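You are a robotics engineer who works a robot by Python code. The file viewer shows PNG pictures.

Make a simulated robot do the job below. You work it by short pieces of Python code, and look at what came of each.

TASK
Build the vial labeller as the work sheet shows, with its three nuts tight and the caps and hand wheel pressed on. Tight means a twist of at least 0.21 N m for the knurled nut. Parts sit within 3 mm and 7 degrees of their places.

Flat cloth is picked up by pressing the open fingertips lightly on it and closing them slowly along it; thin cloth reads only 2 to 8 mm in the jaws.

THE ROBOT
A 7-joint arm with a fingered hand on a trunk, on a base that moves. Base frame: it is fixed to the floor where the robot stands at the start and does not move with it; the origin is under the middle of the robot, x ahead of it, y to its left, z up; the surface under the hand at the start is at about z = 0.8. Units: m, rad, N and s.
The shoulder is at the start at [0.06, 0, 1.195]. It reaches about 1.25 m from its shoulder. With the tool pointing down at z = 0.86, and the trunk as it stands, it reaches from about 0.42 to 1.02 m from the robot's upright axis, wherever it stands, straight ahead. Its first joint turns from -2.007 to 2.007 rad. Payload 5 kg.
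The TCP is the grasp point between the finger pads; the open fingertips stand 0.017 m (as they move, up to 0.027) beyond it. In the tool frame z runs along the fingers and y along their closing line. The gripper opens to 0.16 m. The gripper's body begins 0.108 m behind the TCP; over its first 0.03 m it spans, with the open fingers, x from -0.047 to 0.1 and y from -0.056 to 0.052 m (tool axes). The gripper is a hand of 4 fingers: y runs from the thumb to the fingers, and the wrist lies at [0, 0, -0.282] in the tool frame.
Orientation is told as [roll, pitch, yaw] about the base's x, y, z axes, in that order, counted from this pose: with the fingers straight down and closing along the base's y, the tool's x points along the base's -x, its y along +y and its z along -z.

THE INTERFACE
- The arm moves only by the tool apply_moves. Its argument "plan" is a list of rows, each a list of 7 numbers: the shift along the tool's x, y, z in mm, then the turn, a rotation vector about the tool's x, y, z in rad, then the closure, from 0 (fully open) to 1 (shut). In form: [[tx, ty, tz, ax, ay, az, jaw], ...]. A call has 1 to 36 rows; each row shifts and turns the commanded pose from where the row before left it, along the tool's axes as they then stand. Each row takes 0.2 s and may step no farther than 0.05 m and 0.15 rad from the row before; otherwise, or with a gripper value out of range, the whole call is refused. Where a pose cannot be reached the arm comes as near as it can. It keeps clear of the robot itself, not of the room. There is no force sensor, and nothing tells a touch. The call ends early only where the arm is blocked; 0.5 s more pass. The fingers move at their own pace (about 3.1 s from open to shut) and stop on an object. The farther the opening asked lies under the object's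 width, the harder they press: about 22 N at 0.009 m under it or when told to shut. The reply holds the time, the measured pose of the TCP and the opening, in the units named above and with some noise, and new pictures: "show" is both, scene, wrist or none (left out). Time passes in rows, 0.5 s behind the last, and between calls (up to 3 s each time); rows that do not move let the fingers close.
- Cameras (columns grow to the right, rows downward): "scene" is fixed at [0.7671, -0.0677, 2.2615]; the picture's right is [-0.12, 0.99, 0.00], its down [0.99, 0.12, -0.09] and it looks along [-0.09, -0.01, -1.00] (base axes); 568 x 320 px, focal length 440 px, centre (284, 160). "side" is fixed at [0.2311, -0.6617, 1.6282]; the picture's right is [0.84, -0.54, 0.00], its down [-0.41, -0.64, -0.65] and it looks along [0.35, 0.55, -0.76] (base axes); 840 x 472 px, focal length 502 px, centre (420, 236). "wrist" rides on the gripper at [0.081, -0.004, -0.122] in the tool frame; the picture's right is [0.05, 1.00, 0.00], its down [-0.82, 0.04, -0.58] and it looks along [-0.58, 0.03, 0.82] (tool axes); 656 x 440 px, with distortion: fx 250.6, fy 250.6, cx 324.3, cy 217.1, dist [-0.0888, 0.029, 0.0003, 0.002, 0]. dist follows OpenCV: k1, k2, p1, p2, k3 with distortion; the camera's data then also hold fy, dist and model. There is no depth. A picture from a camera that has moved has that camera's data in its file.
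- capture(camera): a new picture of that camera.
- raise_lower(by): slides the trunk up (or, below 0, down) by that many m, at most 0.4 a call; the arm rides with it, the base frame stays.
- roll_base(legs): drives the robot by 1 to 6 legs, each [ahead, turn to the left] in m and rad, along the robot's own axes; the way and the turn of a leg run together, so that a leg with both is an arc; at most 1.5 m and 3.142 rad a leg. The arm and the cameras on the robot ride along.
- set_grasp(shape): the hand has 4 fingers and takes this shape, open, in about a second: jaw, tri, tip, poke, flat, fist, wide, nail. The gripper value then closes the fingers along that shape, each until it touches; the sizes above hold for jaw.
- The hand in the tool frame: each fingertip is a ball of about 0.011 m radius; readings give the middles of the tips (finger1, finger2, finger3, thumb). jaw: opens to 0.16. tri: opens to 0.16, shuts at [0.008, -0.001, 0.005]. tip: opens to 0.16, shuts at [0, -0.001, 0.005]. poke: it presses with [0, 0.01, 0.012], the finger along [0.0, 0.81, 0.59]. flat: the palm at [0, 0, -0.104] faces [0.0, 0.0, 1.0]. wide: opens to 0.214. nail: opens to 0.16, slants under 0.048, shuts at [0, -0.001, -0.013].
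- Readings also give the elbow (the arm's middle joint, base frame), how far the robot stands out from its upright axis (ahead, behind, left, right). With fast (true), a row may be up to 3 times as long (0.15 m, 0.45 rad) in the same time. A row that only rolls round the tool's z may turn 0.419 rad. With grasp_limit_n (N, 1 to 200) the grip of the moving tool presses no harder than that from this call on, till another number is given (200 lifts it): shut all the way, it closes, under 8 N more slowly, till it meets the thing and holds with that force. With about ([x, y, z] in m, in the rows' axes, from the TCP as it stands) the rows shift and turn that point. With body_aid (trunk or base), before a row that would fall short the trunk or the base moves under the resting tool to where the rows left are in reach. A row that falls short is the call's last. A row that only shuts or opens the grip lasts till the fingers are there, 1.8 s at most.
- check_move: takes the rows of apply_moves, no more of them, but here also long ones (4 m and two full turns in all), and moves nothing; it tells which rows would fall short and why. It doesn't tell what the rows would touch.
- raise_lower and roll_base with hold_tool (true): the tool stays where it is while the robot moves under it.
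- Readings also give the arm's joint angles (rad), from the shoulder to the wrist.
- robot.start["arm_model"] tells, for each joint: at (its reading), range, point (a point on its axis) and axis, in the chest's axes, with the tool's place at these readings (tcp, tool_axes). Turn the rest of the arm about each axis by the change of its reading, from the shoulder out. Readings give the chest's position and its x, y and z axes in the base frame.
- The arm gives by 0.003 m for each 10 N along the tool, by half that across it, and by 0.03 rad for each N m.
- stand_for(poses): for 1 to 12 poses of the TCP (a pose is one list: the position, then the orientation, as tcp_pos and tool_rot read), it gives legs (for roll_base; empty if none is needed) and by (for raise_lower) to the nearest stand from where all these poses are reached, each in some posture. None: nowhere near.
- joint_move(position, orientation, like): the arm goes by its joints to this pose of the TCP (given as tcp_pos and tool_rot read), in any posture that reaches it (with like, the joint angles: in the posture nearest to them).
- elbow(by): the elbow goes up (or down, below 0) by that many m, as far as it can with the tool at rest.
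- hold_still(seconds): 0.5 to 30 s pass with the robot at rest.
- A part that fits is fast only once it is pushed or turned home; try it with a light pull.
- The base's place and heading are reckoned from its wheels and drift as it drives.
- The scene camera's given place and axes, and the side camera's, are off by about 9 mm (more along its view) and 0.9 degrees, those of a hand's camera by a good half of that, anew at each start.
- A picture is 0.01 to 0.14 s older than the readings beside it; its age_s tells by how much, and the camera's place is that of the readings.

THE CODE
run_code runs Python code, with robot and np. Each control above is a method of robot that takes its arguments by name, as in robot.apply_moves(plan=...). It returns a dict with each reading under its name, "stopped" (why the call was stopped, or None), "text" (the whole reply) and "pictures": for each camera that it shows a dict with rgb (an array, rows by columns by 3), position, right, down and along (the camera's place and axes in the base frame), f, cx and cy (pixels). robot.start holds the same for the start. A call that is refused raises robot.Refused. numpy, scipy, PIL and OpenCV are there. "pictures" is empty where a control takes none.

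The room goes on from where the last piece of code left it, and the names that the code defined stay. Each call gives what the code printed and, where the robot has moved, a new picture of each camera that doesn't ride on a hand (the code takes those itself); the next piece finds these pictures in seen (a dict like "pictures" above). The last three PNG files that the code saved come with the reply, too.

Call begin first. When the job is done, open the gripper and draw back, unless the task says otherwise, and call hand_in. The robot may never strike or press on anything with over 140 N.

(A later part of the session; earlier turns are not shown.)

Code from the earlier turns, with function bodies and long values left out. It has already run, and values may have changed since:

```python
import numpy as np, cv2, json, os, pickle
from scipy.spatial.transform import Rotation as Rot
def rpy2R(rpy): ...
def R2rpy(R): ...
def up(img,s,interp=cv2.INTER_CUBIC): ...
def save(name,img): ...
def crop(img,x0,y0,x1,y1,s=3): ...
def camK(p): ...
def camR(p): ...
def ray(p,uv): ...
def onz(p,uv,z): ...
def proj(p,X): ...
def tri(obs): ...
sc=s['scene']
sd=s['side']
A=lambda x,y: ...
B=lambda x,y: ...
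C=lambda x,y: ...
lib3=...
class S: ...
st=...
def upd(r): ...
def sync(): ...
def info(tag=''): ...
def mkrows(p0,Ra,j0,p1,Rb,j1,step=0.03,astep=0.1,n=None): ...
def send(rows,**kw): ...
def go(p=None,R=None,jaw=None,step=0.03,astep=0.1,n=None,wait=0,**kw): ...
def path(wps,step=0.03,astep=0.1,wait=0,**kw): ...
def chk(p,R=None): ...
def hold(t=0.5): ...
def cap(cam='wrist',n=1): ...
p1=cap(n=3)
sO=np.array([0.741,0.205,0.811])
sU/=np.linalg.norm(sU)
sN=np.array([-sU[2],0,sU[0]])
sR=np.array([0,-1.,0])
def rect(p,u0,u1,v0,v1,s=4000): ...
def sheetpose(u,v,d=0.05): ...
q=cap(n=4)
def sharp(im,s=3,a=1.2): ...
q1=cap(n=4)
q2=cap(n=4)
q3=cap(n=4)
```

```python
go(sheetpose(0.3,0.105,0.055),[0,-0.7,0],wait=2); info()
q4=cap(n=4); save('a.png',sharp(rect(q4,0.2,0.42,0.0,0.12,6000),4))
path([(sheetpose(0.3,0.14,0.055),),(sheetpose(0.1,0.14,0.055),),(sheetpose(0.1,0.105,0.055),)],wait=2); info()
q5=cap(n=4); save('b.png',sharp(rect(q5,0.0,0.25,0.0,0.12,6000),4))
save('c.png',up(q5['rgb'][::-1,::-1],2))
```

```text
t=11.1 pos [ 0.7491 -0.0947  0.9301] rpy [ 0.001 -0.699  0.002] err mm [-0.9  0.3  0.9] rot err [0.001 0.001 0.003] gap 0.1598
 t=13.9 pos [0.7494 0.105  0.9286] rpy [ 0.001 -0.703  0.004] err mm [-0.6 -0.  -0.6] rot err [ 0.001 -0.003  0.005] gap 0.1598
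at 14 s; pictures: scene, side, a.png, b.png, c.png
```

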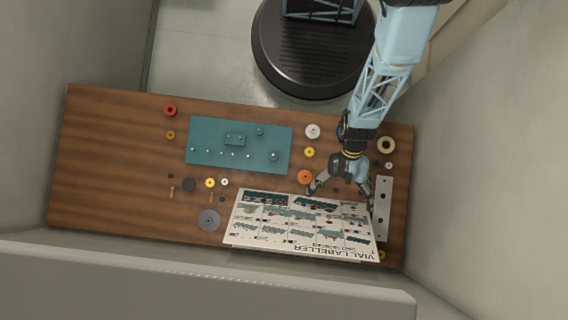

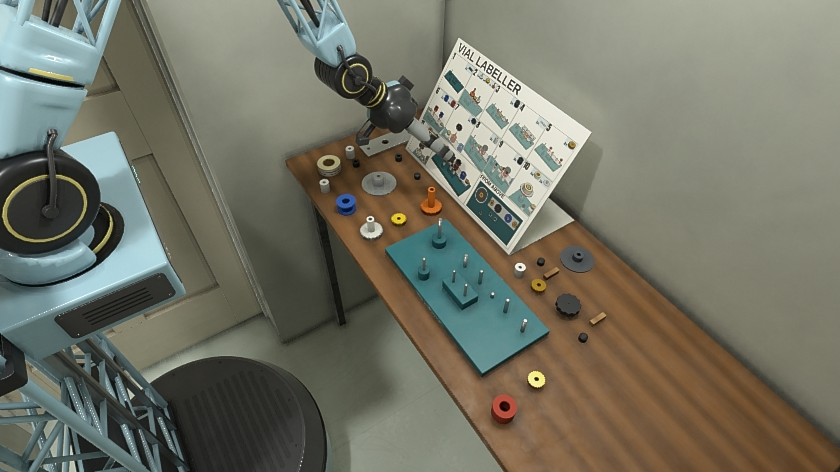

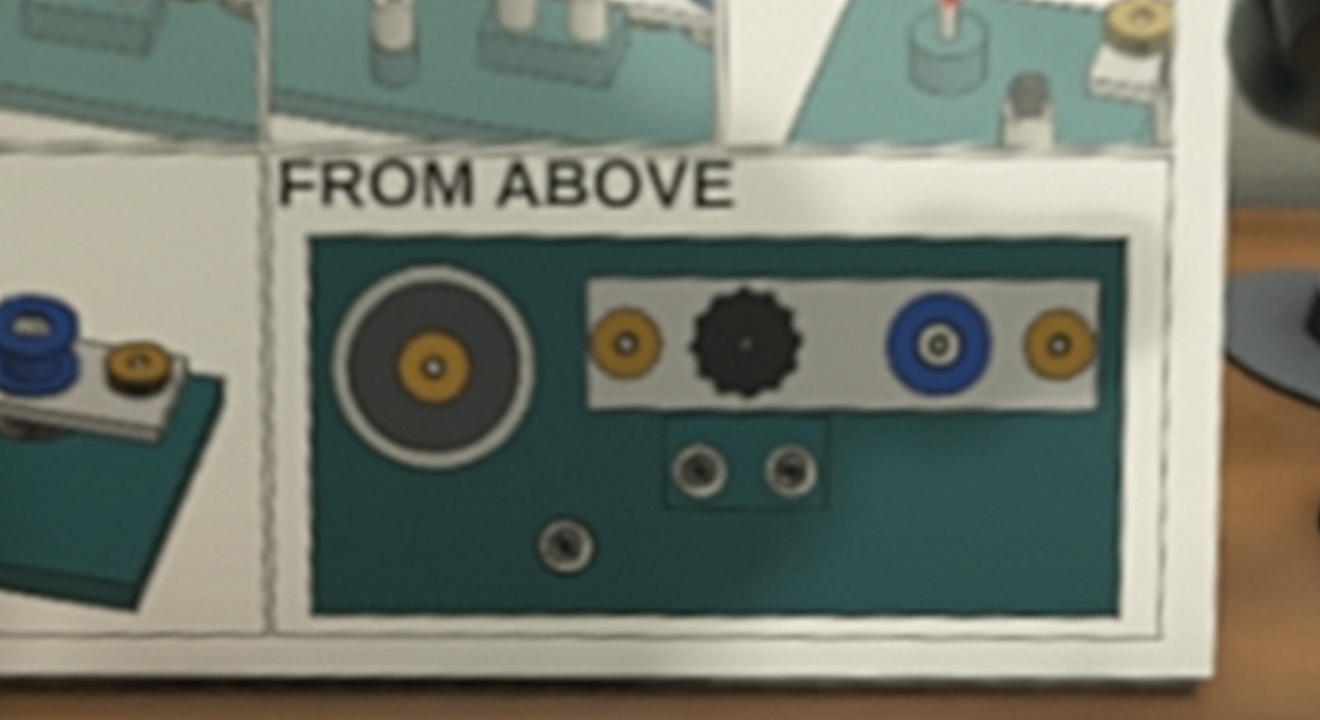

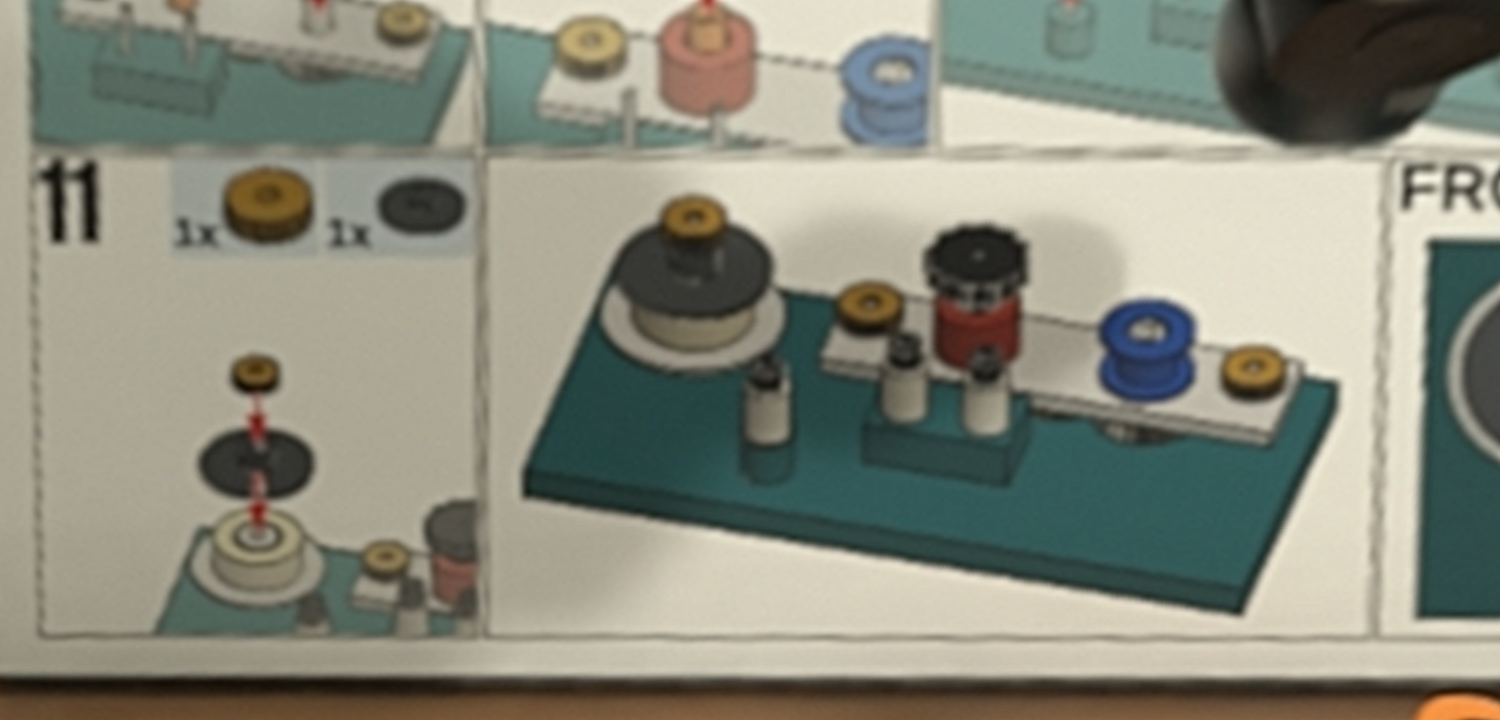

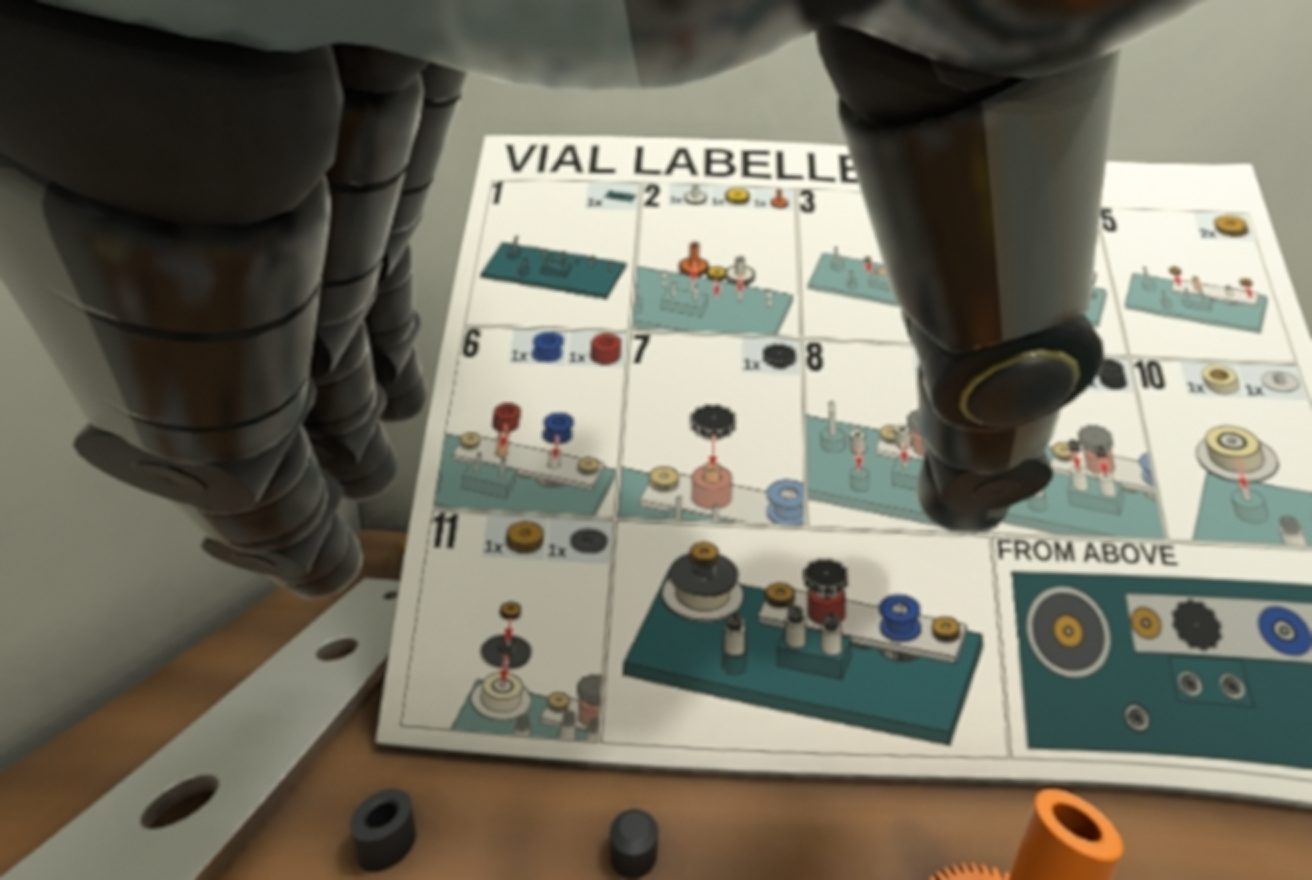

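```python
def Rz(a): return Rot.from_rotvec([0,0,a]).as_matrix()
def Ry(a): return Rot.from_rotvec([0,a,0]).as_matrix()
def Rx(a): return Rot.from_rotvec([a,0,0]).as_matrix()
cal=[p1,q,q1,q2,q3,q4,q5]
P0=np.array([0.71,-0.06,1.04])
path([(sheetpose(0.1,0.16,0.09),),(P0,[0,-0.9,0])],wait=3); cal.append(cap(n=2)); info()
for a in [-1.0,0.8,1.57,2.3,3.0]:
    R=rpy2R([0,-0.9,0])@Rz(a)
    go(P0,R,wait=3); info(); print(st.r['joint angles'],st.r['elbow']); cal.append(cap(n=2))
save('a.png',np.vstack([np.hstack([c['rgb'] for c in cal[7:10]]),np.hstack([c['rgb'] for c in cal[10:13]])]))
```

```text
t=16.3 pos [ 0.7106 -0.0593  1.041 ] rpy [-0.005 -0.898  0.004] err mm [0.6 0.7 1. ] rot err [-0.003  0.002  0.   ] gap 0.1598
 t=19.0 pos [ 0.7107 -0.0578  1.0412] rpy [-0.815 -0.435  1.192] err mm [0.7 2.2 1.2] rot err [-0.002  0.     0.001] gap 0.1598
[-0.239, 0.442, -0.421, 2.389, -0.394, -0.609, -2.192] [0.3011, 0.0444, 1.6295]
 t=23.3 pos [ 0.7101 -0.0588  1.04  ] rpy [ 0.733 -0.578 -1.027] err mm [ 0.1  1.2 -0. ] rot err [-0.001  0.001 -0.   ] gap 0.1598
[0.216, 0.41, 0.089, 2.389, -0.155, -0.555, -0.752] [0.295, -0.05, 1.6336]
 t=25.6 pos [ 0.7092 -0.0585  1.0418] rpy [ 0.899  0.003 -1.573] err mm [-0.8  1.5  1.8] rot err [ 0.004  0.001 -0.003] gap 0.1598
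[0.41, 0.424, 0.304, 2.391, -0.051, -0.545, -0.133] [0.2894, -0.0827, 1.6332]
 t=27.9 pos [ 0.7102 -0.0582  1.0403] rpy [ 0.751  0.549 -2.079] err mm [0.2 1.8 0.3] rot err [0.001 0.003 0.001] gap 0.1598
[0.59, 0.461, 0.51, 2.389, 0.077, -0.548, 0.419] [0.2838, -0.1238, 1.6266]
 t=30.0 pos [ 0.7086 -0.0595  1.0409] rpy [ 0.172  0.885 -2.919] err mm [-1.4  0.5  0.9] rot err [0.002 0.003 0.   ] gap 0.1598
[0.787, 0.525, 0.74, 2.389, 0.232, -0.562, 0.89] [0.275, -0.1745, 1.6115]
at 30 s; pictures: scene, side, a.png
```

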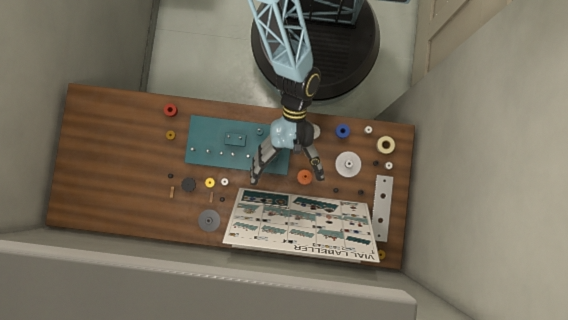

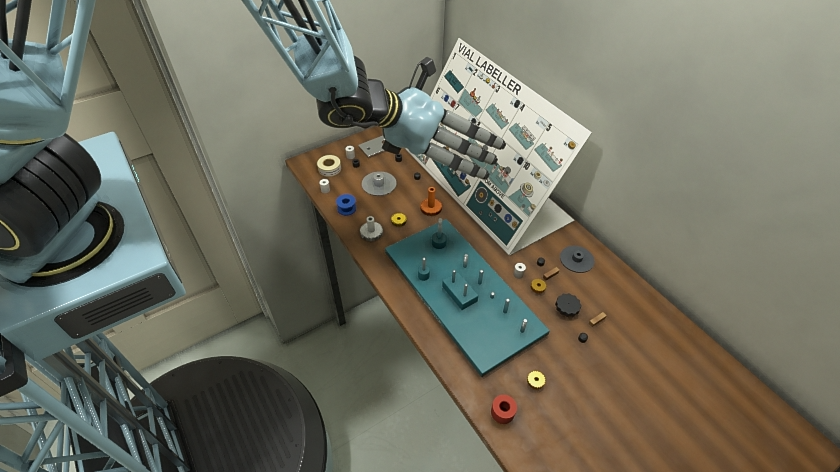

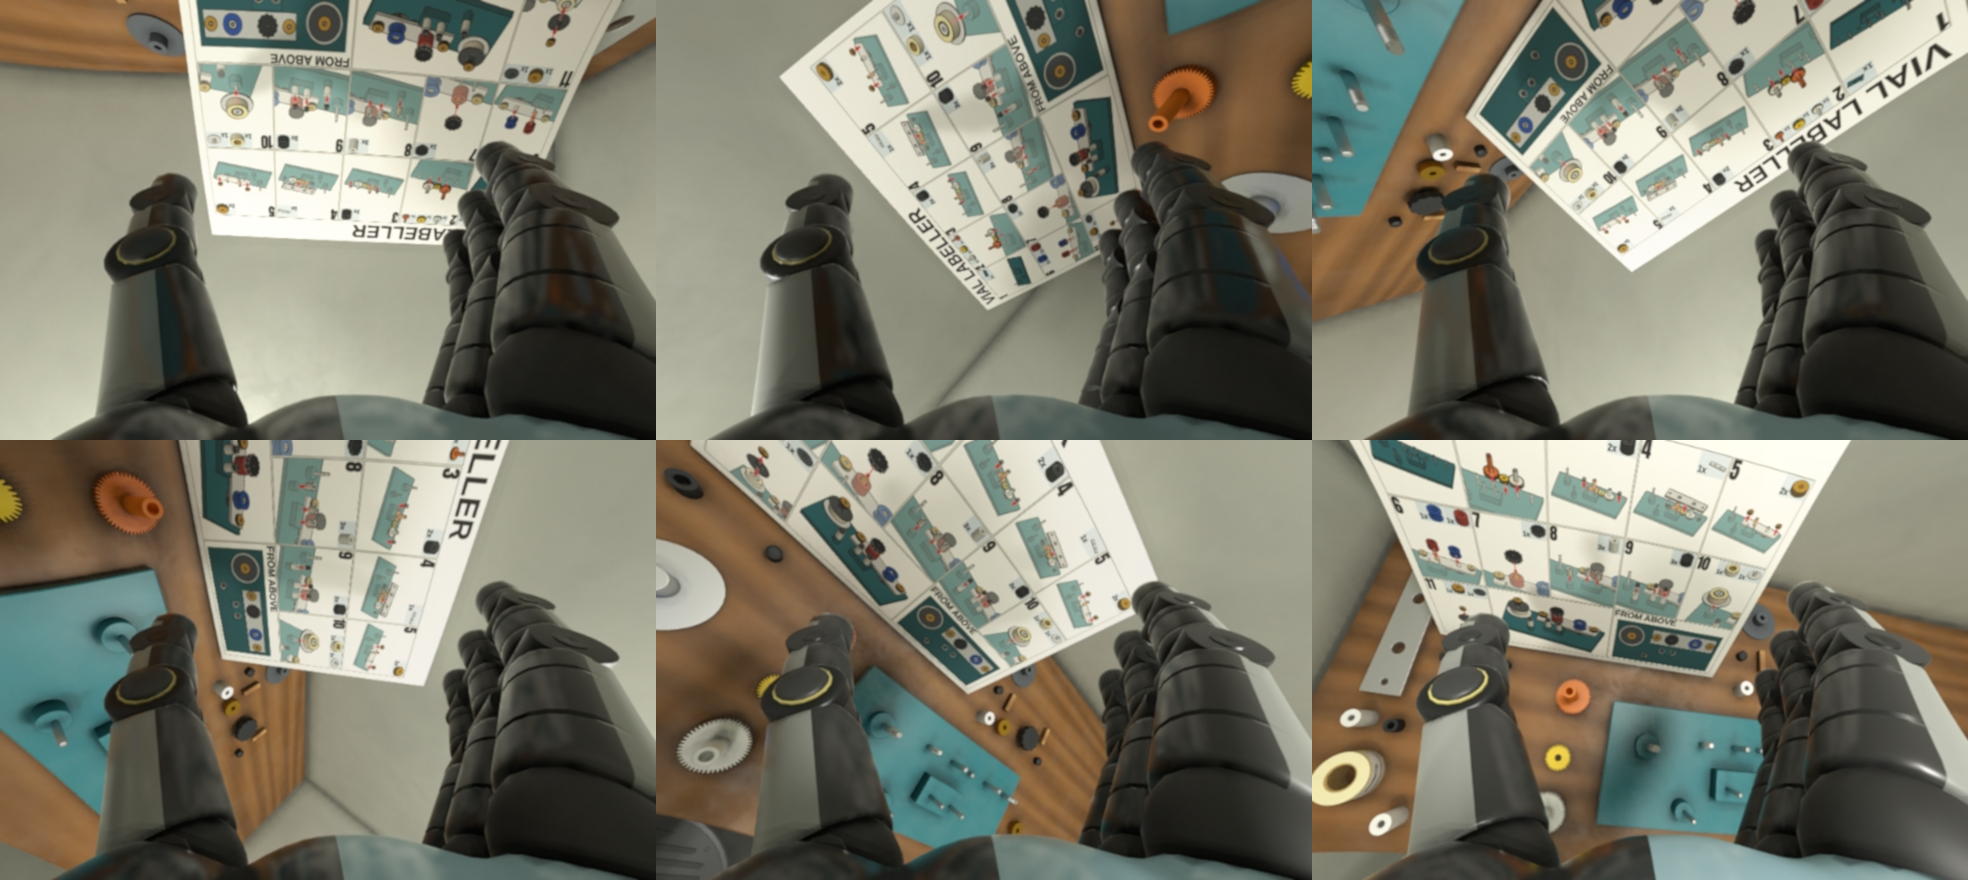

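```python
go(P0,rpy2R([0,-0.9,0])@Rz(1.57))
for P,rpy in [([0.68,-0.08,1.02],[0.4,0,-1.57]),([0.70,-0.08,1.0],[0,0,-0.8]),([0.70,-0.05,1.0],[0,0,0]),([0.70,-0.08,1.0],[0,0,0.8]),([0.66,-0.15,1.0],[0.3,-0.3,0]),([0.66,-0.05,1.0],[-0.3,-0.3,0])]:
    go(P,rpy,wait=3); info(); print(st.r['joint angles'],st.r['elbow']); cal.append(cap(n=2))
save('a.png',np.vstack([np.hstack([c['rgb'] for c in cal[13:16]]),np.hstack([c['rgb'] for c in cal[16:19]])]))
# noise of readings
xs=[];
for i in range(6):
    r=robot.capture(camera='wrist')['pictures']['wrist']; xs.append(np.r_[r['position'],r['along']])
print(np.array(xs))
for i in range(4): hold(); info()
```

```text
t=35.4 pos [ 0.6808 -0.0788  1.021 ] rpy [ 0.403  0.002 -1.569] err mm [0.8 1.2 1. ] rot err [ 0.002 -0.003  0.001] gap 0.1598
[0.307, 0.387, 0.176, 2.176, -0.012, 0.185, -0.148] [0.2786, -0.0607, 1.6416]
 t=38.2 pos [ 0.7006 -0.0794  1.0011] rpy [ 0.001  0.006 -0.803] err mm [0.6 0.6 1.1] rot err [ 0.005  0.003 -0.003] gap 0.1598
[0.375, 0.586, 0.328, 1.838, -0.255, 0.761, -0.681] [0.3547, -0.1032, 1.5875]
 t=40.5 pos [ 0.7002 -0.0486  1.0011] rpy [0.004 0.002 0.   ] err mm [0.2 1.4 1.1] rot err [ 0.004  0.002 -0.   ] gap 0.1598
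[0.471, 0.618, 0.518, 1.847, -0.412, 0.789, -1.306] [0.3524, -0.1234, 1.5779]
 t=42.8 pos [ 0.6991 -0.079   1.    ] rpy [ 0.    -0.001  0.8  ] err mm [-0.9  1.  -0. ] rot err [ 0.001 -0.001 -0.   ] gap 0.1598
[0.646, 0.675, 0.7, 1.843, -0.574, 0.834, -2.025] [0.3468, -0.1818, 1.5657]
 t=45.3 pos [ 0.6591 -0.1489  1.001 ] rpy [ 0.304 -0.295 -0.001] err mm [-0.9  1.1  1. ] rot err [0.004 0.005 0.   ] gap 0.1598
[1.073, 0.656, 0.827, 2.046, -0.166, 0.464, -1.873] [0.2438, -0.2729, 1.5696]
 t=47.6 pos [ 0.6602 -0.0492  1.0012] rpy [-0.3   -0.299  0.002] err mm [0.2 0.8 1.2] rot err [-0.     0.001  0.002] gap 0.1598
[0.117, 0.438, 0.213, 2.168, -1.033, 0.48, -0.543] [0.3076, -0.0197, 1.6277]
[[ 0.5489 -0.0165  1.0903  0.7818 -0.2135 -0.5859]
 [ 0.5489 -0.0165  1.0903  0.7818 -0.2135 -0.5859]
 [ 0.5489 -0.0165  1.0903  0.7818 -0.2135 -0.5859]
 [ 0.5489 -0.0165  1.0903  0.7818 -0.2135 -0.5859]
 [ 0.5489 -0.0165  1.0903  0.7818 -0.2135 -0.5859]
 [ 0.5489 -0.0165  1.0903  0.7818 -0.2135 -0.5859]]
 t=48.1 pos [ 0.6601 -0.0496  1.0012] rpy [-0.3   -0.299  0.002] err mm [0.1 0.4 1.2] rot err [-0.     0.001  0.002] gap 0.1598
 t=48.6 pos [ 0.6602 -0.0496  1.0012] rpy [-0.3   -0.299  0.002] err mm [0.2 0.4 1.2] rot err [-0.     0.001  0.002] gap 0.1598
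 t=49.1 pos [ 0.6602 -0.0496  1.0012] rpy [-0.3   -0.299  0.002] err mm [0.2 0.4 1.2] rot err [-0.     0.001  0.002] gap 0.1598
 t=49.6 pos [ 0.6601 -0.0496  1.0012] rpy [-0.3   -0.299  0.002] err mm [0.1 0.4 1.2] rot err [-0.     0.001  0.002] gap 0.1598
at 50 s; pictures: scene, side, a.png
```

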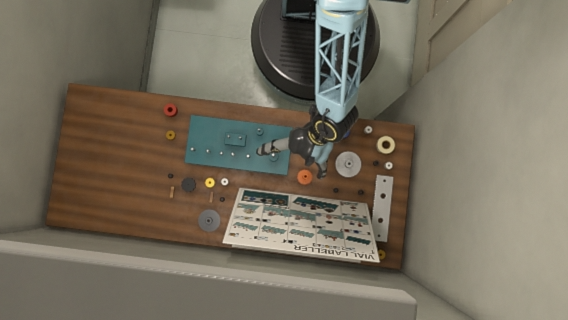

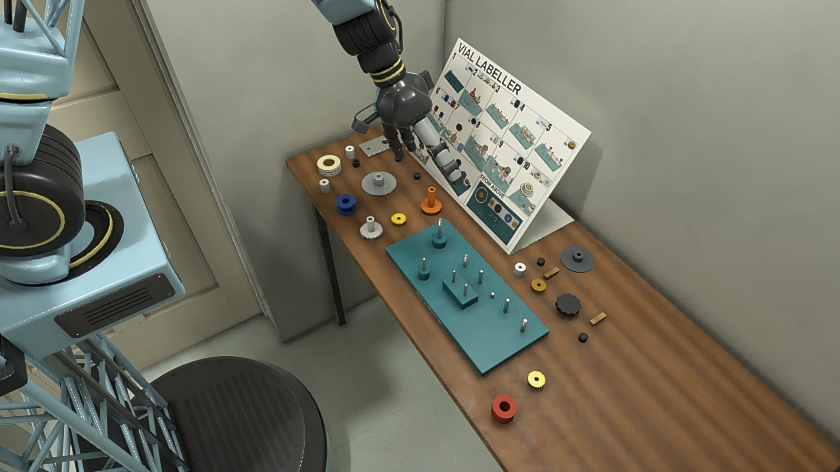

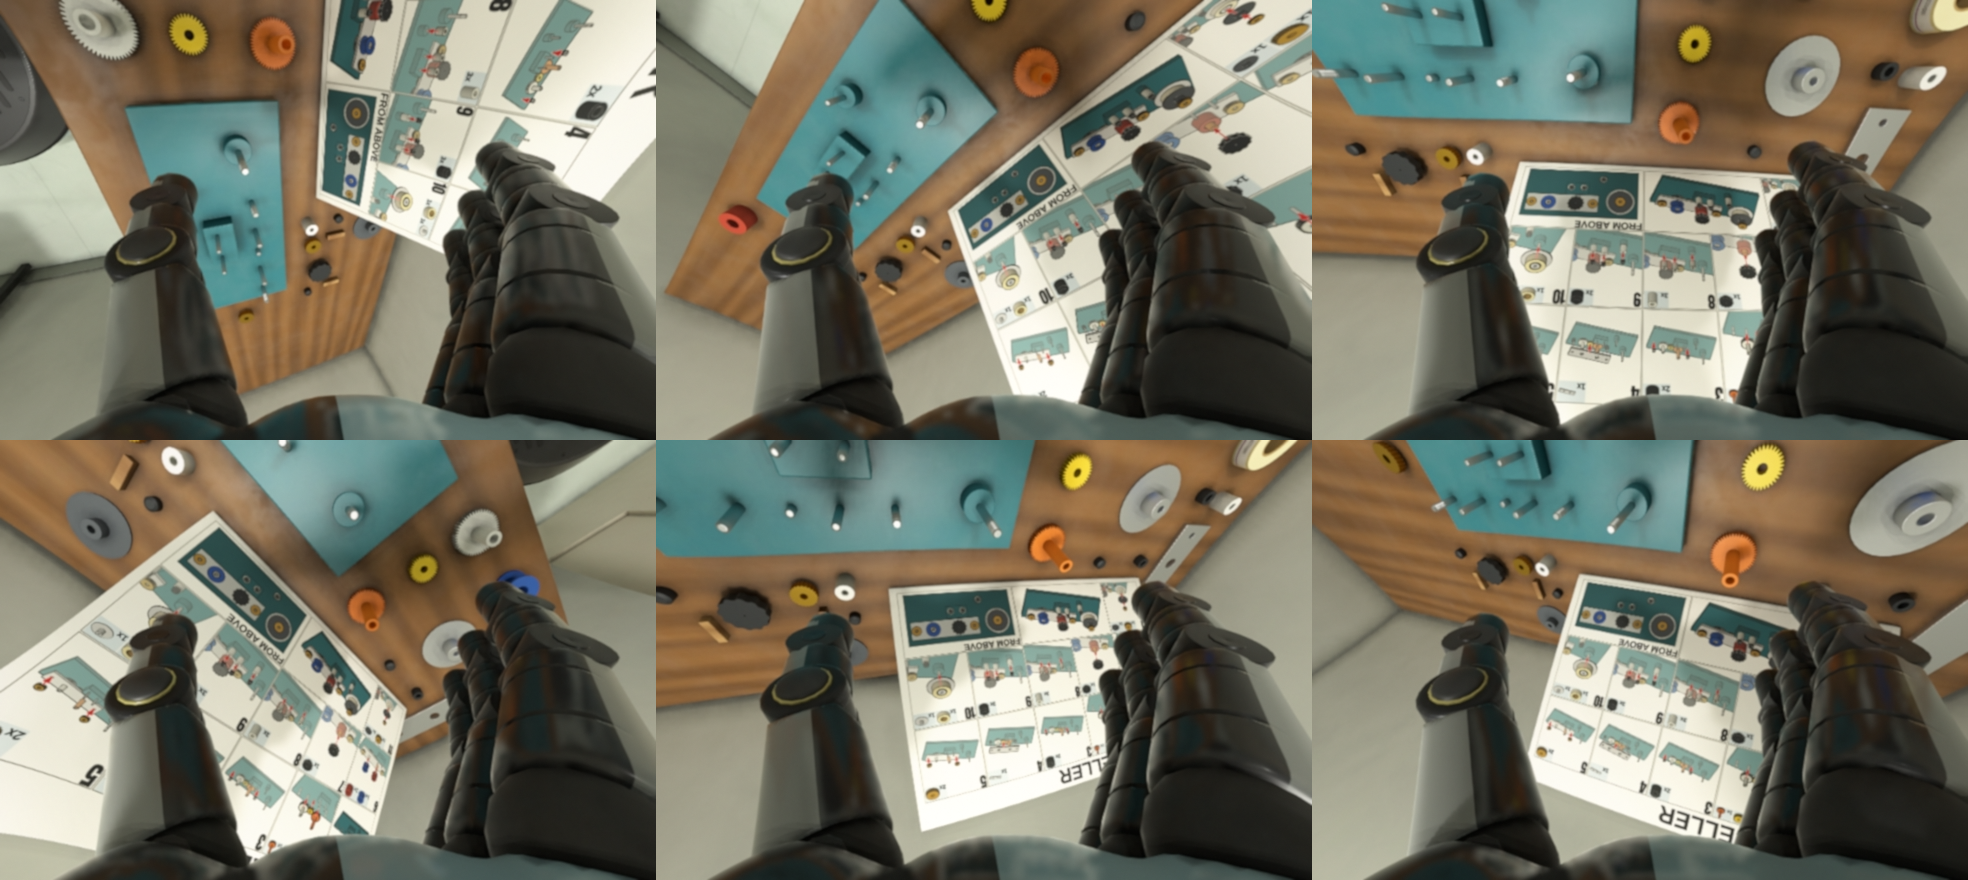

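```python
from scipy.optimize import least_squares
import time
# nominal hand-eye from data
print([np.round(c['meas'][1].T@(c['position']-c['meas'][0]),4) for c in cal[:6]])
HE_t=np.mean([c['meas'][1].T@(c['position']-c['meas'][0]) for c in cal],0)
HE_R=Rot.from_matrix([c['meas'][1].T@camR(c) for c in cal]).mean().as_matrix()
print(HE_t,HE_R)
def corr(p,x):
    # x: 3 translation (cam axes), 3 rot (cam axes)
    q=dict(p); Rc=camR(p); q['position']=np.array(p['position'])+Rc@x[:3]; R2=Rc@Rot.from_rotvec(x[3:6]).as_matrix()
    q['right'],q['down'],q['along']=R2.T
    return q
hm=np.zeros((440,656),np.uint8)
cv2.fillPoly(hm,[np.array([[150,165],[200,170],[210,280],[255,410],[330,388],[420,395],[438,225],[455,180],[470,135],[520,138],[565,155],[625,205],[656,290],[656,440],[40,440],[92,410],[98,250],[120,195]])],255)
def plane(y): 
    R=Rot.from_rotvec(y[0]*sR+y[1]*sU).as_matrix(); c=sO+0.21*sR+0.15*sU
    return c+y[2]*sN-0.21*R@sR-0.15*R@sU,R@sR,R@sU
SS=1500
def rect2(p,y):
    O,a,b=plane(y)
    U,V=np.meshgrid(np.arange(-0.02,0.44,1/SS),np.arange(-0.02,0.32,1/SS)); X=O+U.reshape(-1,1)*a+V.reshape(-1,1)*b
    uv=proj(p,X).astype(np.float32).reshape(*U.shape,2)
    Y=(X-p['position'])@camR(p); ok=((Y[:,2]>0.05)&(np.hypot(Y[:,0],Y[:,1])<1.8*Y[:,2])).reshape(U.shape)
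    g=cv2.cvtColor(p['rgb'],cv2.COLOR_RGB2GRAY)
    im=cv2.remap(g,uv[...,0],uv[...,1],cv2.INTER_CUBIC); m=(cv2.remap(255-hm,uv[...,0],uv[...,1],cv2.INTER_NEAREST)>0)&ok
    du=np.linalg.norm(np.gradient(uv,axis=1),axis=2); dv=np.linalg.norm(np.gradient(uv,axis=0),axis=2)
    return im,m,np.minimum(du,dv)
def match(x,y,sr):
    cs=[corr(c,x) for c in cal]; rs=[rect2(c,y) for c in cs]; O,a,b=plane(y); h=16
    ms=[cv2.erode(r[1].astype(np.uint8),np.ones((2*h+5,2*h+5)),borderValue=0)>0 for r in rs]
    Q=np.array([r[2]*m for r,m in zip(rs,ms)]); best=Q.argmax(0)
    obs=[];pts=[]
    for k in range(len(cs)):
        mk=((best==k)&ms[k]).astype(np.uint8); mk[:60]=0; mk[-60:]=0; mk[:,:60]=0; mk[:,-60:]=0
        f=cv2.goodFeaturesToTrack(cv2.GaussianBlur(rs[k][0],(0,0),1.5),25,0.12,22,mask=mk,blockSize=9)
        if f is None: continue
        for u,v in f.reshape(-1,2).astype(int):
            T=cv2.GaussianBlur(rs[k][0],(0,0),0.8)[v-h:v+h+1,u-h:u+h+1]; o=[]
            for j in range(len(cs)):
                if not ms[j][v,u] or rs[j][2][v,u]<0.35: continue
                W=rs[j][0][v-h-sr:v+h+sr+1,u-h-sr:u+h+sr+1]
                N=cv2.matchTemplate(W,T,cv2.TM_CCOEFF_NORMED); _,mx,_,(i0,j0)=cv2.minMaxLoc(N)
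                if mx<0.88 or i0 in(0,2*sr) or j0 in(0,2*sr): continue
                dx=0.5*(N[j0,i0-1]-N[j0,i0+1])/(N[j0,i0-1]-2*mx+N[j0,i0+1]); dy=0.5*(N[j0-1,i0]-N[j0+1,i0])/(N[j0-1,i0]-2*mx+N[j0+1,i0])
                X=O+((u+i0-sr+dx)/SS-0.02)*a+((v+j0-sr+dy)/SS-0.02)*b
                o.append((j,*proj(cs[j],X)))
            if len(o)>=4:
                obs+=[(len(pts),*t) for t in o]; pts.append((u/SS-0.02,v/SS-0.02))
    return np.array(obs),np.array(pts)
def solve(x,y,obs,pts):
    pi=obs[:,0].astype(int); ci=obs[:,1].astype(int)
    def res(z):
        O,a,b=plane(z[6:9]); n=np.cross(a,b); cs=[corr(c,z[:6]) for c in cal]
        Xo=np.zeros((len(obs),3))
        for j,c in enumerate(cs):
            m=ci==j
            if m.any():
                v=ray(c,obs[m,2:4]); t=((O-c['position'])@n)/(v@n); Xo[m]=c['position']+v*t[:,None]
        M=np.array([np.bincount(pi,Xo[:,d])/np.bincount(pi) for d in range(3)]).T
        r=np.zeros((len(obs),2))
        for j,c in enumerate(cs):
            m=ci==j
            if m.any(): r[m]=proj(c,M[pi[m]])-obs[m,2:4]
        return r.ravel()
    s_=least_squares(res,np.r_[x,y],loss='soft_l1',f_scale=0.5,x_scale=0.01)
    r=s_.fun.reshape(-1,2)
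    print('n',len(obs),'med',np.median(np.linalg.norm(r,axis=1)),s_.x)
    return s_.x[:6],s_.x[6:9],r,ci
x=np.zeros(6);y=np.zeros(3)
t0=time.time()
for sr in(28,10,5):
    obs,pts=match(x,y,sr); x,y,r,ci=solve(x,y,obs,pts)
for j in range(len(cal)): 
    if (ci==j).any(): print(j,(ci==j).sum(),np.median(r[ci==j],0),r[ci==j].std(0))
print(time.time()-t0)
```

```text
[array([ 0.0829, -0.0028, -0.122 ]), array([ 0.0797, -0.0051, -0.1222]), array([ 0.0826, -0.0058, -0.1209]), array([ 0.0815, -0.0041, -0.1235]), array([ 0.0823, -0.0038, -0.1229]), array([ 0.0814, -0.0051, -0.1241])]
[ 0.0814 -0.0042 -0.1226] [[ 0.0512 -0.8155 -0.5765]
 [ 0.9987  0.0422  0.029 ]
 [ 0.0006 -0.5772  0.8166]]
n 1272 med 0.6698680424353933 [-0.0025  0.004   0.0033  0.0062 -0.0015 -0.0016  0.0351 -0.0034 -0.0143]
n 1285 med 0.6613568529894711 [-0.0025  0.004   0.0033  0.0064 -0.0015 -0.0015  0.0337 -0.004  -0.0143]
n 1281 med 0.6597398271568485 [-0.0025  0.004   0.0033  0.0063 -0.0015 -0.0015  0.0337 -0.0041 -0.0143]
0 67 [0.0466 1.1082] [0.1649 0.1432]
1 32 [ 0.2551 -0.9219] [0.5465 0.3663]
2 27 [0.6466 1.2543] [0.3752 0.1427]
3 60 [-0.3753 -0.1559] [0.2676 0.3769]
4 51 [0.238  0.2353] [0.3452 0.1934]
5 63 [ 0.3136 -0.9793] [0.4535 0.2467]
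6 82 [-0.0103 -0.5299] [0.6108 0.3463]
7 98 [ 0.1232 -0.3057] [0.2595 0.2398]
8 83 [-0.1115  0.178 ] [0.3129 0.2015]
9 77 [-0.1707  0.7952] [0.2012 0.1704]
10 76 [-0.4151  0.9606] [0.126  0.1331]
11 83 [0.4165 0.0866] [0.1873 0.1901]
12 97 [-0.135  -0.1407] [0.1693 0.0982]
13 53 [ 0.5913 -1.1597] [0.1783 0.2788]
14 65 [-0.5447 -0.0239] [0.2066 0.1603]
15 58 [-0.3601  0.054 ] [0.0842 0.0985]
16 63 [0.1605 0.6905] [0.1313 0.1945]
17 75 [ 0.7322 -0.7384] [0.189  0.2031]
18 71 [-0.3709  0.1395] [0.1222 0.1755]
15.350705862045288
at 50 s; pictures: none, as the robot has not moved
```

```python
cal0=list(cal)
def withpose(c,P,R):
    q=dict(c); q['position']=P+R@HE_t; q['right'],q['down'],q['along']=(R@HE_R).T; return q
for key in('meas','cmd'):
    cal=[withpose(c,*c[key]) for c in cal0]
    x2,y2,r,ci=solve(x,y,obs,pts)
    print(key,[tuple(np.round(np.median(r[ci==j],0),1)) for j in range(len(cal))])
cal=cal0
for c in cal:
    Rt=camR(c)@HE_R.T; Pt=c['position']-Rt@HE_t
    print(np.round((Pt-c['meas'][0])*1e3,1),np.round(Rot.from_matrix(Rt@c['meas'][1].T).as_rotvec()*1e3,1),'|',np.round((Pt-c['cmd'][0])*1e3,1),np.round(Rot.from_matrix(Rt@c['cmd'][1].T).as_rotvec()*1e3,1))
print(open('pics/002_wrist.json').read())
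```

```text
n 1281 med 0.5266116612398992 [-0.0024  0.0037  0.0032  0.0057 -0.0012 -0.0016  0.0357  0.0003 -0.0144]
meas [(np.float64(1.1), np.float64(-0.6)), (np.float64(-1.9), np.float64(2.4)), (np.float64(-0.8), np.float64(-0.3)), (np.float64(0.3), np.float64(0.3)), (np.float64(0.8), np.float64(-0.7)), (np.float64(-1.1), np.float64(0.5)), (np.float64(0.1), np.float64(0.0)), (np.float64(1.3), np.float64(-0.2)), (np.float64(0.2), np.float64(-0.3)), (np.float64(-0.2), np.float64(0.3)), (np.float64(0.1), np.float64(0.1)), (np.float64(0.3), np.float64(0.1)), (np.float64(-0.2), np.float64(-0.3)), (np.float64(-1.0), np.float64(-0.1)), (np.float64(-0.5), np.float64(-0.4)), (np.float64(-0.2), np.float64(-0.0)), (np.float64(-0.6), np.float64(0.6)), (np.float64(-0.2), np.float64(0.4)), (np.float64(-0.1), np.float64(0.1))]
n 1281 med 0.5166970965295947 [-0.0042  0.0037  0.0032  0.0048  0.0028  0.0016  0.0362  0.0046 -0.0144]
cmd [(np.float64(-0.3), np.float64(0.3)), (np.float64(-0.4), np.float64(0.4)), (np.float64(-0.1), np.float64(1.1)), (np.float64(0.0), np.float64(-0.8)), (np.float64(-0.3), np.float64(-0.5)), (np.float64(-1.0), np.float64(0.3)), (np.float64(-0.2), np.float64(-0.3)), (np.float64(0.3), np.float64(0.1)), (np.float64(-0.1), np.float64(0.3)), (np.float64(-0.6), np.float64(0.1)), (np.float64(0.5), np.float64(0.1)), (np.float64(-0.1), np.float64(-0.3)), (np.float64(0.4), np.float64(0.7)), (np.float64(0.6), np.float64(-0.4)), (np.float64(-0.2), np.float64(-0.2)), (np.float64(0.7), np.float64(0.1)), (np.float64(0.1), np.float64(-0.0)), (np.float64(0.3), np.float64(-0.3)), (np.float64(-0.1), np.float64(0.4))]
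[-1.3  1.3 -1.3] [-1.7  1.3  0.3] | [-0.8  0.9  0.4] [-3.5  2.3  0.5]
[ 1.4 -1.   1.8] [-1.5 -3.9 -1.3] | [0.5 0.8 1.3] [ 0.3  1.1 -1.8]
[ 0.6 -1.4 -1.6] [-0.3 -2.   1.2] | [ 0.6  0.5 -0. ] [ 1.4  3.  -1.4]
[-0.8  0.6  0.4] [-0.8  0.3  3.2] | [-0.1  1.4 -0.5] [-0.2  3.3  1. ]
[-0.8  0.5 -0.6] [-0.6  0.3  0.3] | [-0.4  0.4  0.5] [ 1.1  3.3 -0.3]
[-0.8 -0.9  1.4] [ 0.6 -1.9 -0.7] | [-1.8 -0.6  2.3] [ 1.4 -0.9  1.9]
[-0.5  1.2  0.7] [-1.9  1.3 -4.1] | [-1.1  1.2  0.1] [-1.2 -1.7  0.5]
[ 0.3  1.5 -0.5] [-0.4 -1.8  0.7] | [0.9 2.2 0.5] [-3.5  0.2  0.8]
[-0.  -0.4 -0.7] [ 3.7  1.4 -0.9] | [0.7 1.8 0.5] [ 1.7  1.9 -0. ]
[-0.5  0.4 -0.1] [0.  1.  1.4] | [-0.4  1.6 -0.1] [-1.5  2.1  0.9]
[ 0.9  0.5 -0.1] [-0.7 -0.2  3.6] | [0.1 2.  1.7] [2.9 0.8 0.9]
[-0.3  0.1 -0.4] [ 1.  -2.1 -2.1] | [-0.1  1.9 -0.1] [ 2.3  0.4 -1.6]
[ 0.4  0.5 -0.2] [-1.1  0.  -3.1] | [-1.   1.   0.7] [ 0.8  3.  -2.8]
[-1.9 -1.1  0.3] [0.1 1.5 1.3] | [-1.1  0.1  1.3] [ 2.2 -1.5  2.3]
[-0.7  0.7 -0.1] [-0.5 -1.4 -0.3] | [-0.1  1.3  1. ] [ 4.5  2.  -3.3]
[-0.   0.4 -0.2] [ 1.   1.  -1.5] | [0.2 1.8 0.9] [ 5.1  3.  -1.5]
[ 0.6 -0.1 -0.5] [ 0.2  0.2 -2. ] | [-0.3  0.9 -0.5] [ 1.  -0.5 -2. ]
[ 1.3 -0.8  0.9] [-2.9 -0.9  1.1] | [0.4 0.3 1.9] [1.  4.1 1.2]
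[ 1.1  0.5 -0.3] [-1.   2.9 -1.1] | [1.3 1.3 0.9] [-1.   3.9  0.9]
{"position": [0.5986, -0.2332, 1.1874], "right": [-0.0509, 0.9987, 0.0014], "down": [0.8146, 0.0407, 0.5786], "along": [0.5778, 0.0307, -0.8156], "f": 250.6, "cx": 324.3, "cy": 217.1, "fy": 250.6, "dist": [-0.0888, 0.029, 0.0003, 0.002, 0], "model": "radial", "age_s": 0.124}
at 50 s; pictures: none, as the robot has not moved
```

```python
def blend(c,w):
    Rt=camR(c)@HE_R.T; Pt=c['position']-Rt@HE_t
    Rs=[Rt,c['meas'][1],c['cmd'][1]]; Ps=[Pt,c['meas'][0],c['cmd'][0]]
    P=sum(a*b for a,b in zip(w[:3],Ps)); R=Rot.from_matrix(Rs).mean(weights=w[3:]).as_matrix()
    return withpose(c,P,R)
for w in [(1/3,)*6,(.5,.5,0,.5,.5,0),(.25,.25,.5,.25,.25,.5),(.2,.4,.4,.2,.4,.4),(.15,.35,.5,.15,.35,.5),(0,.5,.5,0,.5,.5),(.3,.5,.2,.3,.5,.2),(.2,.4,.4,.3,.5,.2),(.3,.5,.2,.2,.3,.5)]:
    cal=[blend(c,w) for c in cal0]
    x2,y2,r,ci=solve(x,y,obs,pts)
    print(np.round(w,2),np.sqrt(np.mean([np.median(r[ci==j],0)**2 for j in range(len(cal))])))
cal=cal0
```

```text
n 1281 med 0.4085661384020196 [-0.003   0.0039  0.0032  0.0058  0.0001 -0.0006  0.0356  0.0004 -0.0143]
[0.33 0.33 0.33 0.33 0.33 0.33] 0.3125590715644364
n 1281 med 0.4863687207243461 [-0.0025  0.0039  0.0033  0.0063 -0.0011 -0.0017  0.035  -0.0015 -0.0142]
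[0.5 0.5 0.  0.5 0.5 0. ] 0.3664987624562806
n 1281 med 0.3899881704264709 [-0.0033  0.0038  0.0032  0.0056  0.0007 -0.0001  0.0358  0.0015 -0.0143]
[0.25 0.25 0.5  0.25 0.25 0.5 ] 0.3158680663860498
n 1281 med 0.37380961025810927 [-0.0031  0.0038  0.0032  0.0056  0.0002 -0.0004  0.0359  0.0012 -0.0143]
[0.2 0.4 0.4 0.2 0.4 0.4] 0.3455943169312496
n 1281 med 0.36601202246298753 [-0.0033  0.0038  0.0032  0.0055  0.0006 -0.0001  0.0361  0.0019 -0.0143]
[0.15 0.35 0.5  0.15 0.35 0.5 ] 0.34516889278057405
n 1281 med 0.36003815615154794 [-0.0032  0.0037  0.0032  0.0053  0.0004 -0.0001  0.0364  0.0022 -0.0144]
[0.  0.5 0.5 0.  0.5 0.5] 0.4427687785102591
n 1281 med 0.42038812537106923 [-0.0028  0.0038  0.0033  0.0058 -0.0005 -0.0011  0.0356  0.     -0.0143]
[0.3 0.5 0.2 0.3 0.5 0.2] 0.36657536626678117
n 1281 med 0.3725997125510664 [-0.003   0.0036  0.0032  0.0051 -0.0001 -0.0003  0.0361  0.0006 -0.0144]
[0.2 0.4 0.4 0.3 0.5 0.2] 0.3572977797158764
n 1281 med 0.4130280291886344 [-0.0029  0.004   0.0032  0.0064  0.0001 -0.0013  0.0351  0.0007 -0.0142]
[0.3 0.5 0.2 0.2 0.3 0.5] 0.354820986072932
at 50 s; pictures: none, as the robot has not moved
```

```python
# rigid offset between my command bookkeeping and the readings
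Pm=[];Rm=[];Pc=[];Rc=[]
for c in cal0:
    Rt=camR(c)@HE_R.T; Pt=c['position']-Rt@HE_t
    Pm.append(0.6*c['meas'][0]+0.4*Pt); Rm.append(Rot.from_matrix([Rt,c['meas'][1]]).mean().as_matrix()); Pc.append(c['cmd'][0]); Rc.append(c['cmd'][1])
dR=Rot.from_matrix([a@b.T for a,b in zip(Rm,Rc)]).mean().as_matrix(); dt=np.mean(Pm,0)-dR@np.mean(Pc,0)
print(Rot.from_matrix(dR).as_rotvec(),dt)
for c in cal0: c['cmd']=(dR@c['cmd'][0]+dt,dR@c['cmd'][1])
st.p=dR@st.p+dt; st.R=dR@st.R
W=(.27,.38,.35,.3,.35,.35)
cal=[blend(c,W) for c in cal0]
x,y,r,ci=solve(x,y,obs,pts); print(np.sqrt(np.mean([np.median(r[ci==j],0)**2 for j in range(len(cal))])))
HX=x.copy(); print('sheet',plane(y))
CT=HE_t+HE_R@HX[:3]; CR=HE_R@Rot.from_rotvec(HX[3:]).as_matrix(); print(CT,CR)
def toolpose(c,w=W):
    Rt=camR(c)@HE_R.T; Pt=c['position']-Rt@HE_t
    P=w[0]*Pt+w[1]*c['meas'][0]+w[2]*c['cmd'][0]; R=Rot.from_matrix([Rt,c['meas'][1],c['cmd'][1]]).mean(weights=w[3:]).as_matrix()
    return P,R
def mkcam(c,P,R):
    q=dict(c); q['position']=P+R@CT; q['right'],q['down'],q['along']=(R@CR).T; q['P']=P;q['R']=R; return q
def shot(n=2,w=W):
    c=cap('wrist',n); q=mkcam(c,*toolpose(c,w)); q['raw']=c; st.shots[-1]=q; return q
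def tile(ims,cols=2):
    ims=[i['rgb'] if isinstance(i,dict) else i for i in ims]
    h=max(i.shape[0] for i in ims); w=max(i.shape[1] for i in ims)
    ims=[np.pad(i,((0,h-i.shape[0]),(0,w-i.shape[1]),(0,0))) for i in ims]
    while len(ims)%cols: ims.append(ims[0]*0)
    return np.vstack([np.hstack(ims[i:i+cols]) for i in range(0,len(ims),cols)])
sv=[]
go([0.66,-0.15,1.0],[0,0,0])
for P,rpy in [([0.64,-0.15,0.94],[0,0,0]),([0.64,-0.25,0.94],[0,0,0]),([0.66,-0.36,0.93],[0,0,0]),([0.58,-0.45,0.92],[0,0,0]),([0.78,-0.40,0.91],[0,0,0]),([0.80,-0.36,0.91],[0,0,-1.2])]:
    go(P,rpy,wait=3); info(); sv.append(shot())
save('a.png',tile(sv,2))
```

```text
[ 0.001   0.0016 -0.0001] [-0.0018  0.002   0.002 ]
n 1281 med 0.3935330560996816 [-0.003   0.0038  0.0032  0.0057  0.0001 -0.0006  0.0351  0.0008 -0.0141]
0.3240537804417709
sheet (array([0.7573, 0.205 , 0.8009]), array([ 0.0007, -1.    , -0.0004]), array([ 0.4999, -0.    ,  0.8661]))
[ 0.0763 -0.007  -0.1221] [[ 0.0517 -0.8187 -0.5719]
 [ 0.9987  0.0429  0.0289]
 [ 0.0009 -0.5726  0.8198]]
 t=52.5 pos [ 0.64   -0.1504  0.9413] rpy [0.    0.003 0.002] err mm [ 0.  -0.4  1.3] rot err [-0.     0.003  0.002] gap 0.1598
 t=54.0 pos [ 0.6395 -0.2505  0.9402] rpy [0.002 0.003 0.002] err mm [-0.5 -0.5  0.2] rot err [0.002 0.003 0.002] gap 0.1598
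 t=55.5 pos [ 0.6606 -0.3597  0.9301] rpy [0.002 0.003 0.002] err mm [0.6 0.3 0.1] rot err [0.002 0.003 0.002] gap 0.1598
 t=57.2 pos [ 0.5805 -0.4513  0.9194] rpy [0.002 0.001 0.002] err mm [ 0.5 -1.3 -0.6] rot err [0.002 0.001 0.002] gap 0.1598
 t=59.4 pos [ 0.7813 -0.4006  0.9113] rpy [0.    0.003 0.002] err mm [ 1.3 -0.6  1.3] rot err [-0.     0.003  0.002] gap 0.1598
 t=62.5 pos [ 0.7996 -0.3618  0.9102] rpy [ 0.002 -0.001 -1.2  ] err mm [-0.4 -1.8  0.2] rot err [-0.    -0.002  0.   ] gap 0.1598
at 63 s; pictures: scene, side, a.png
```

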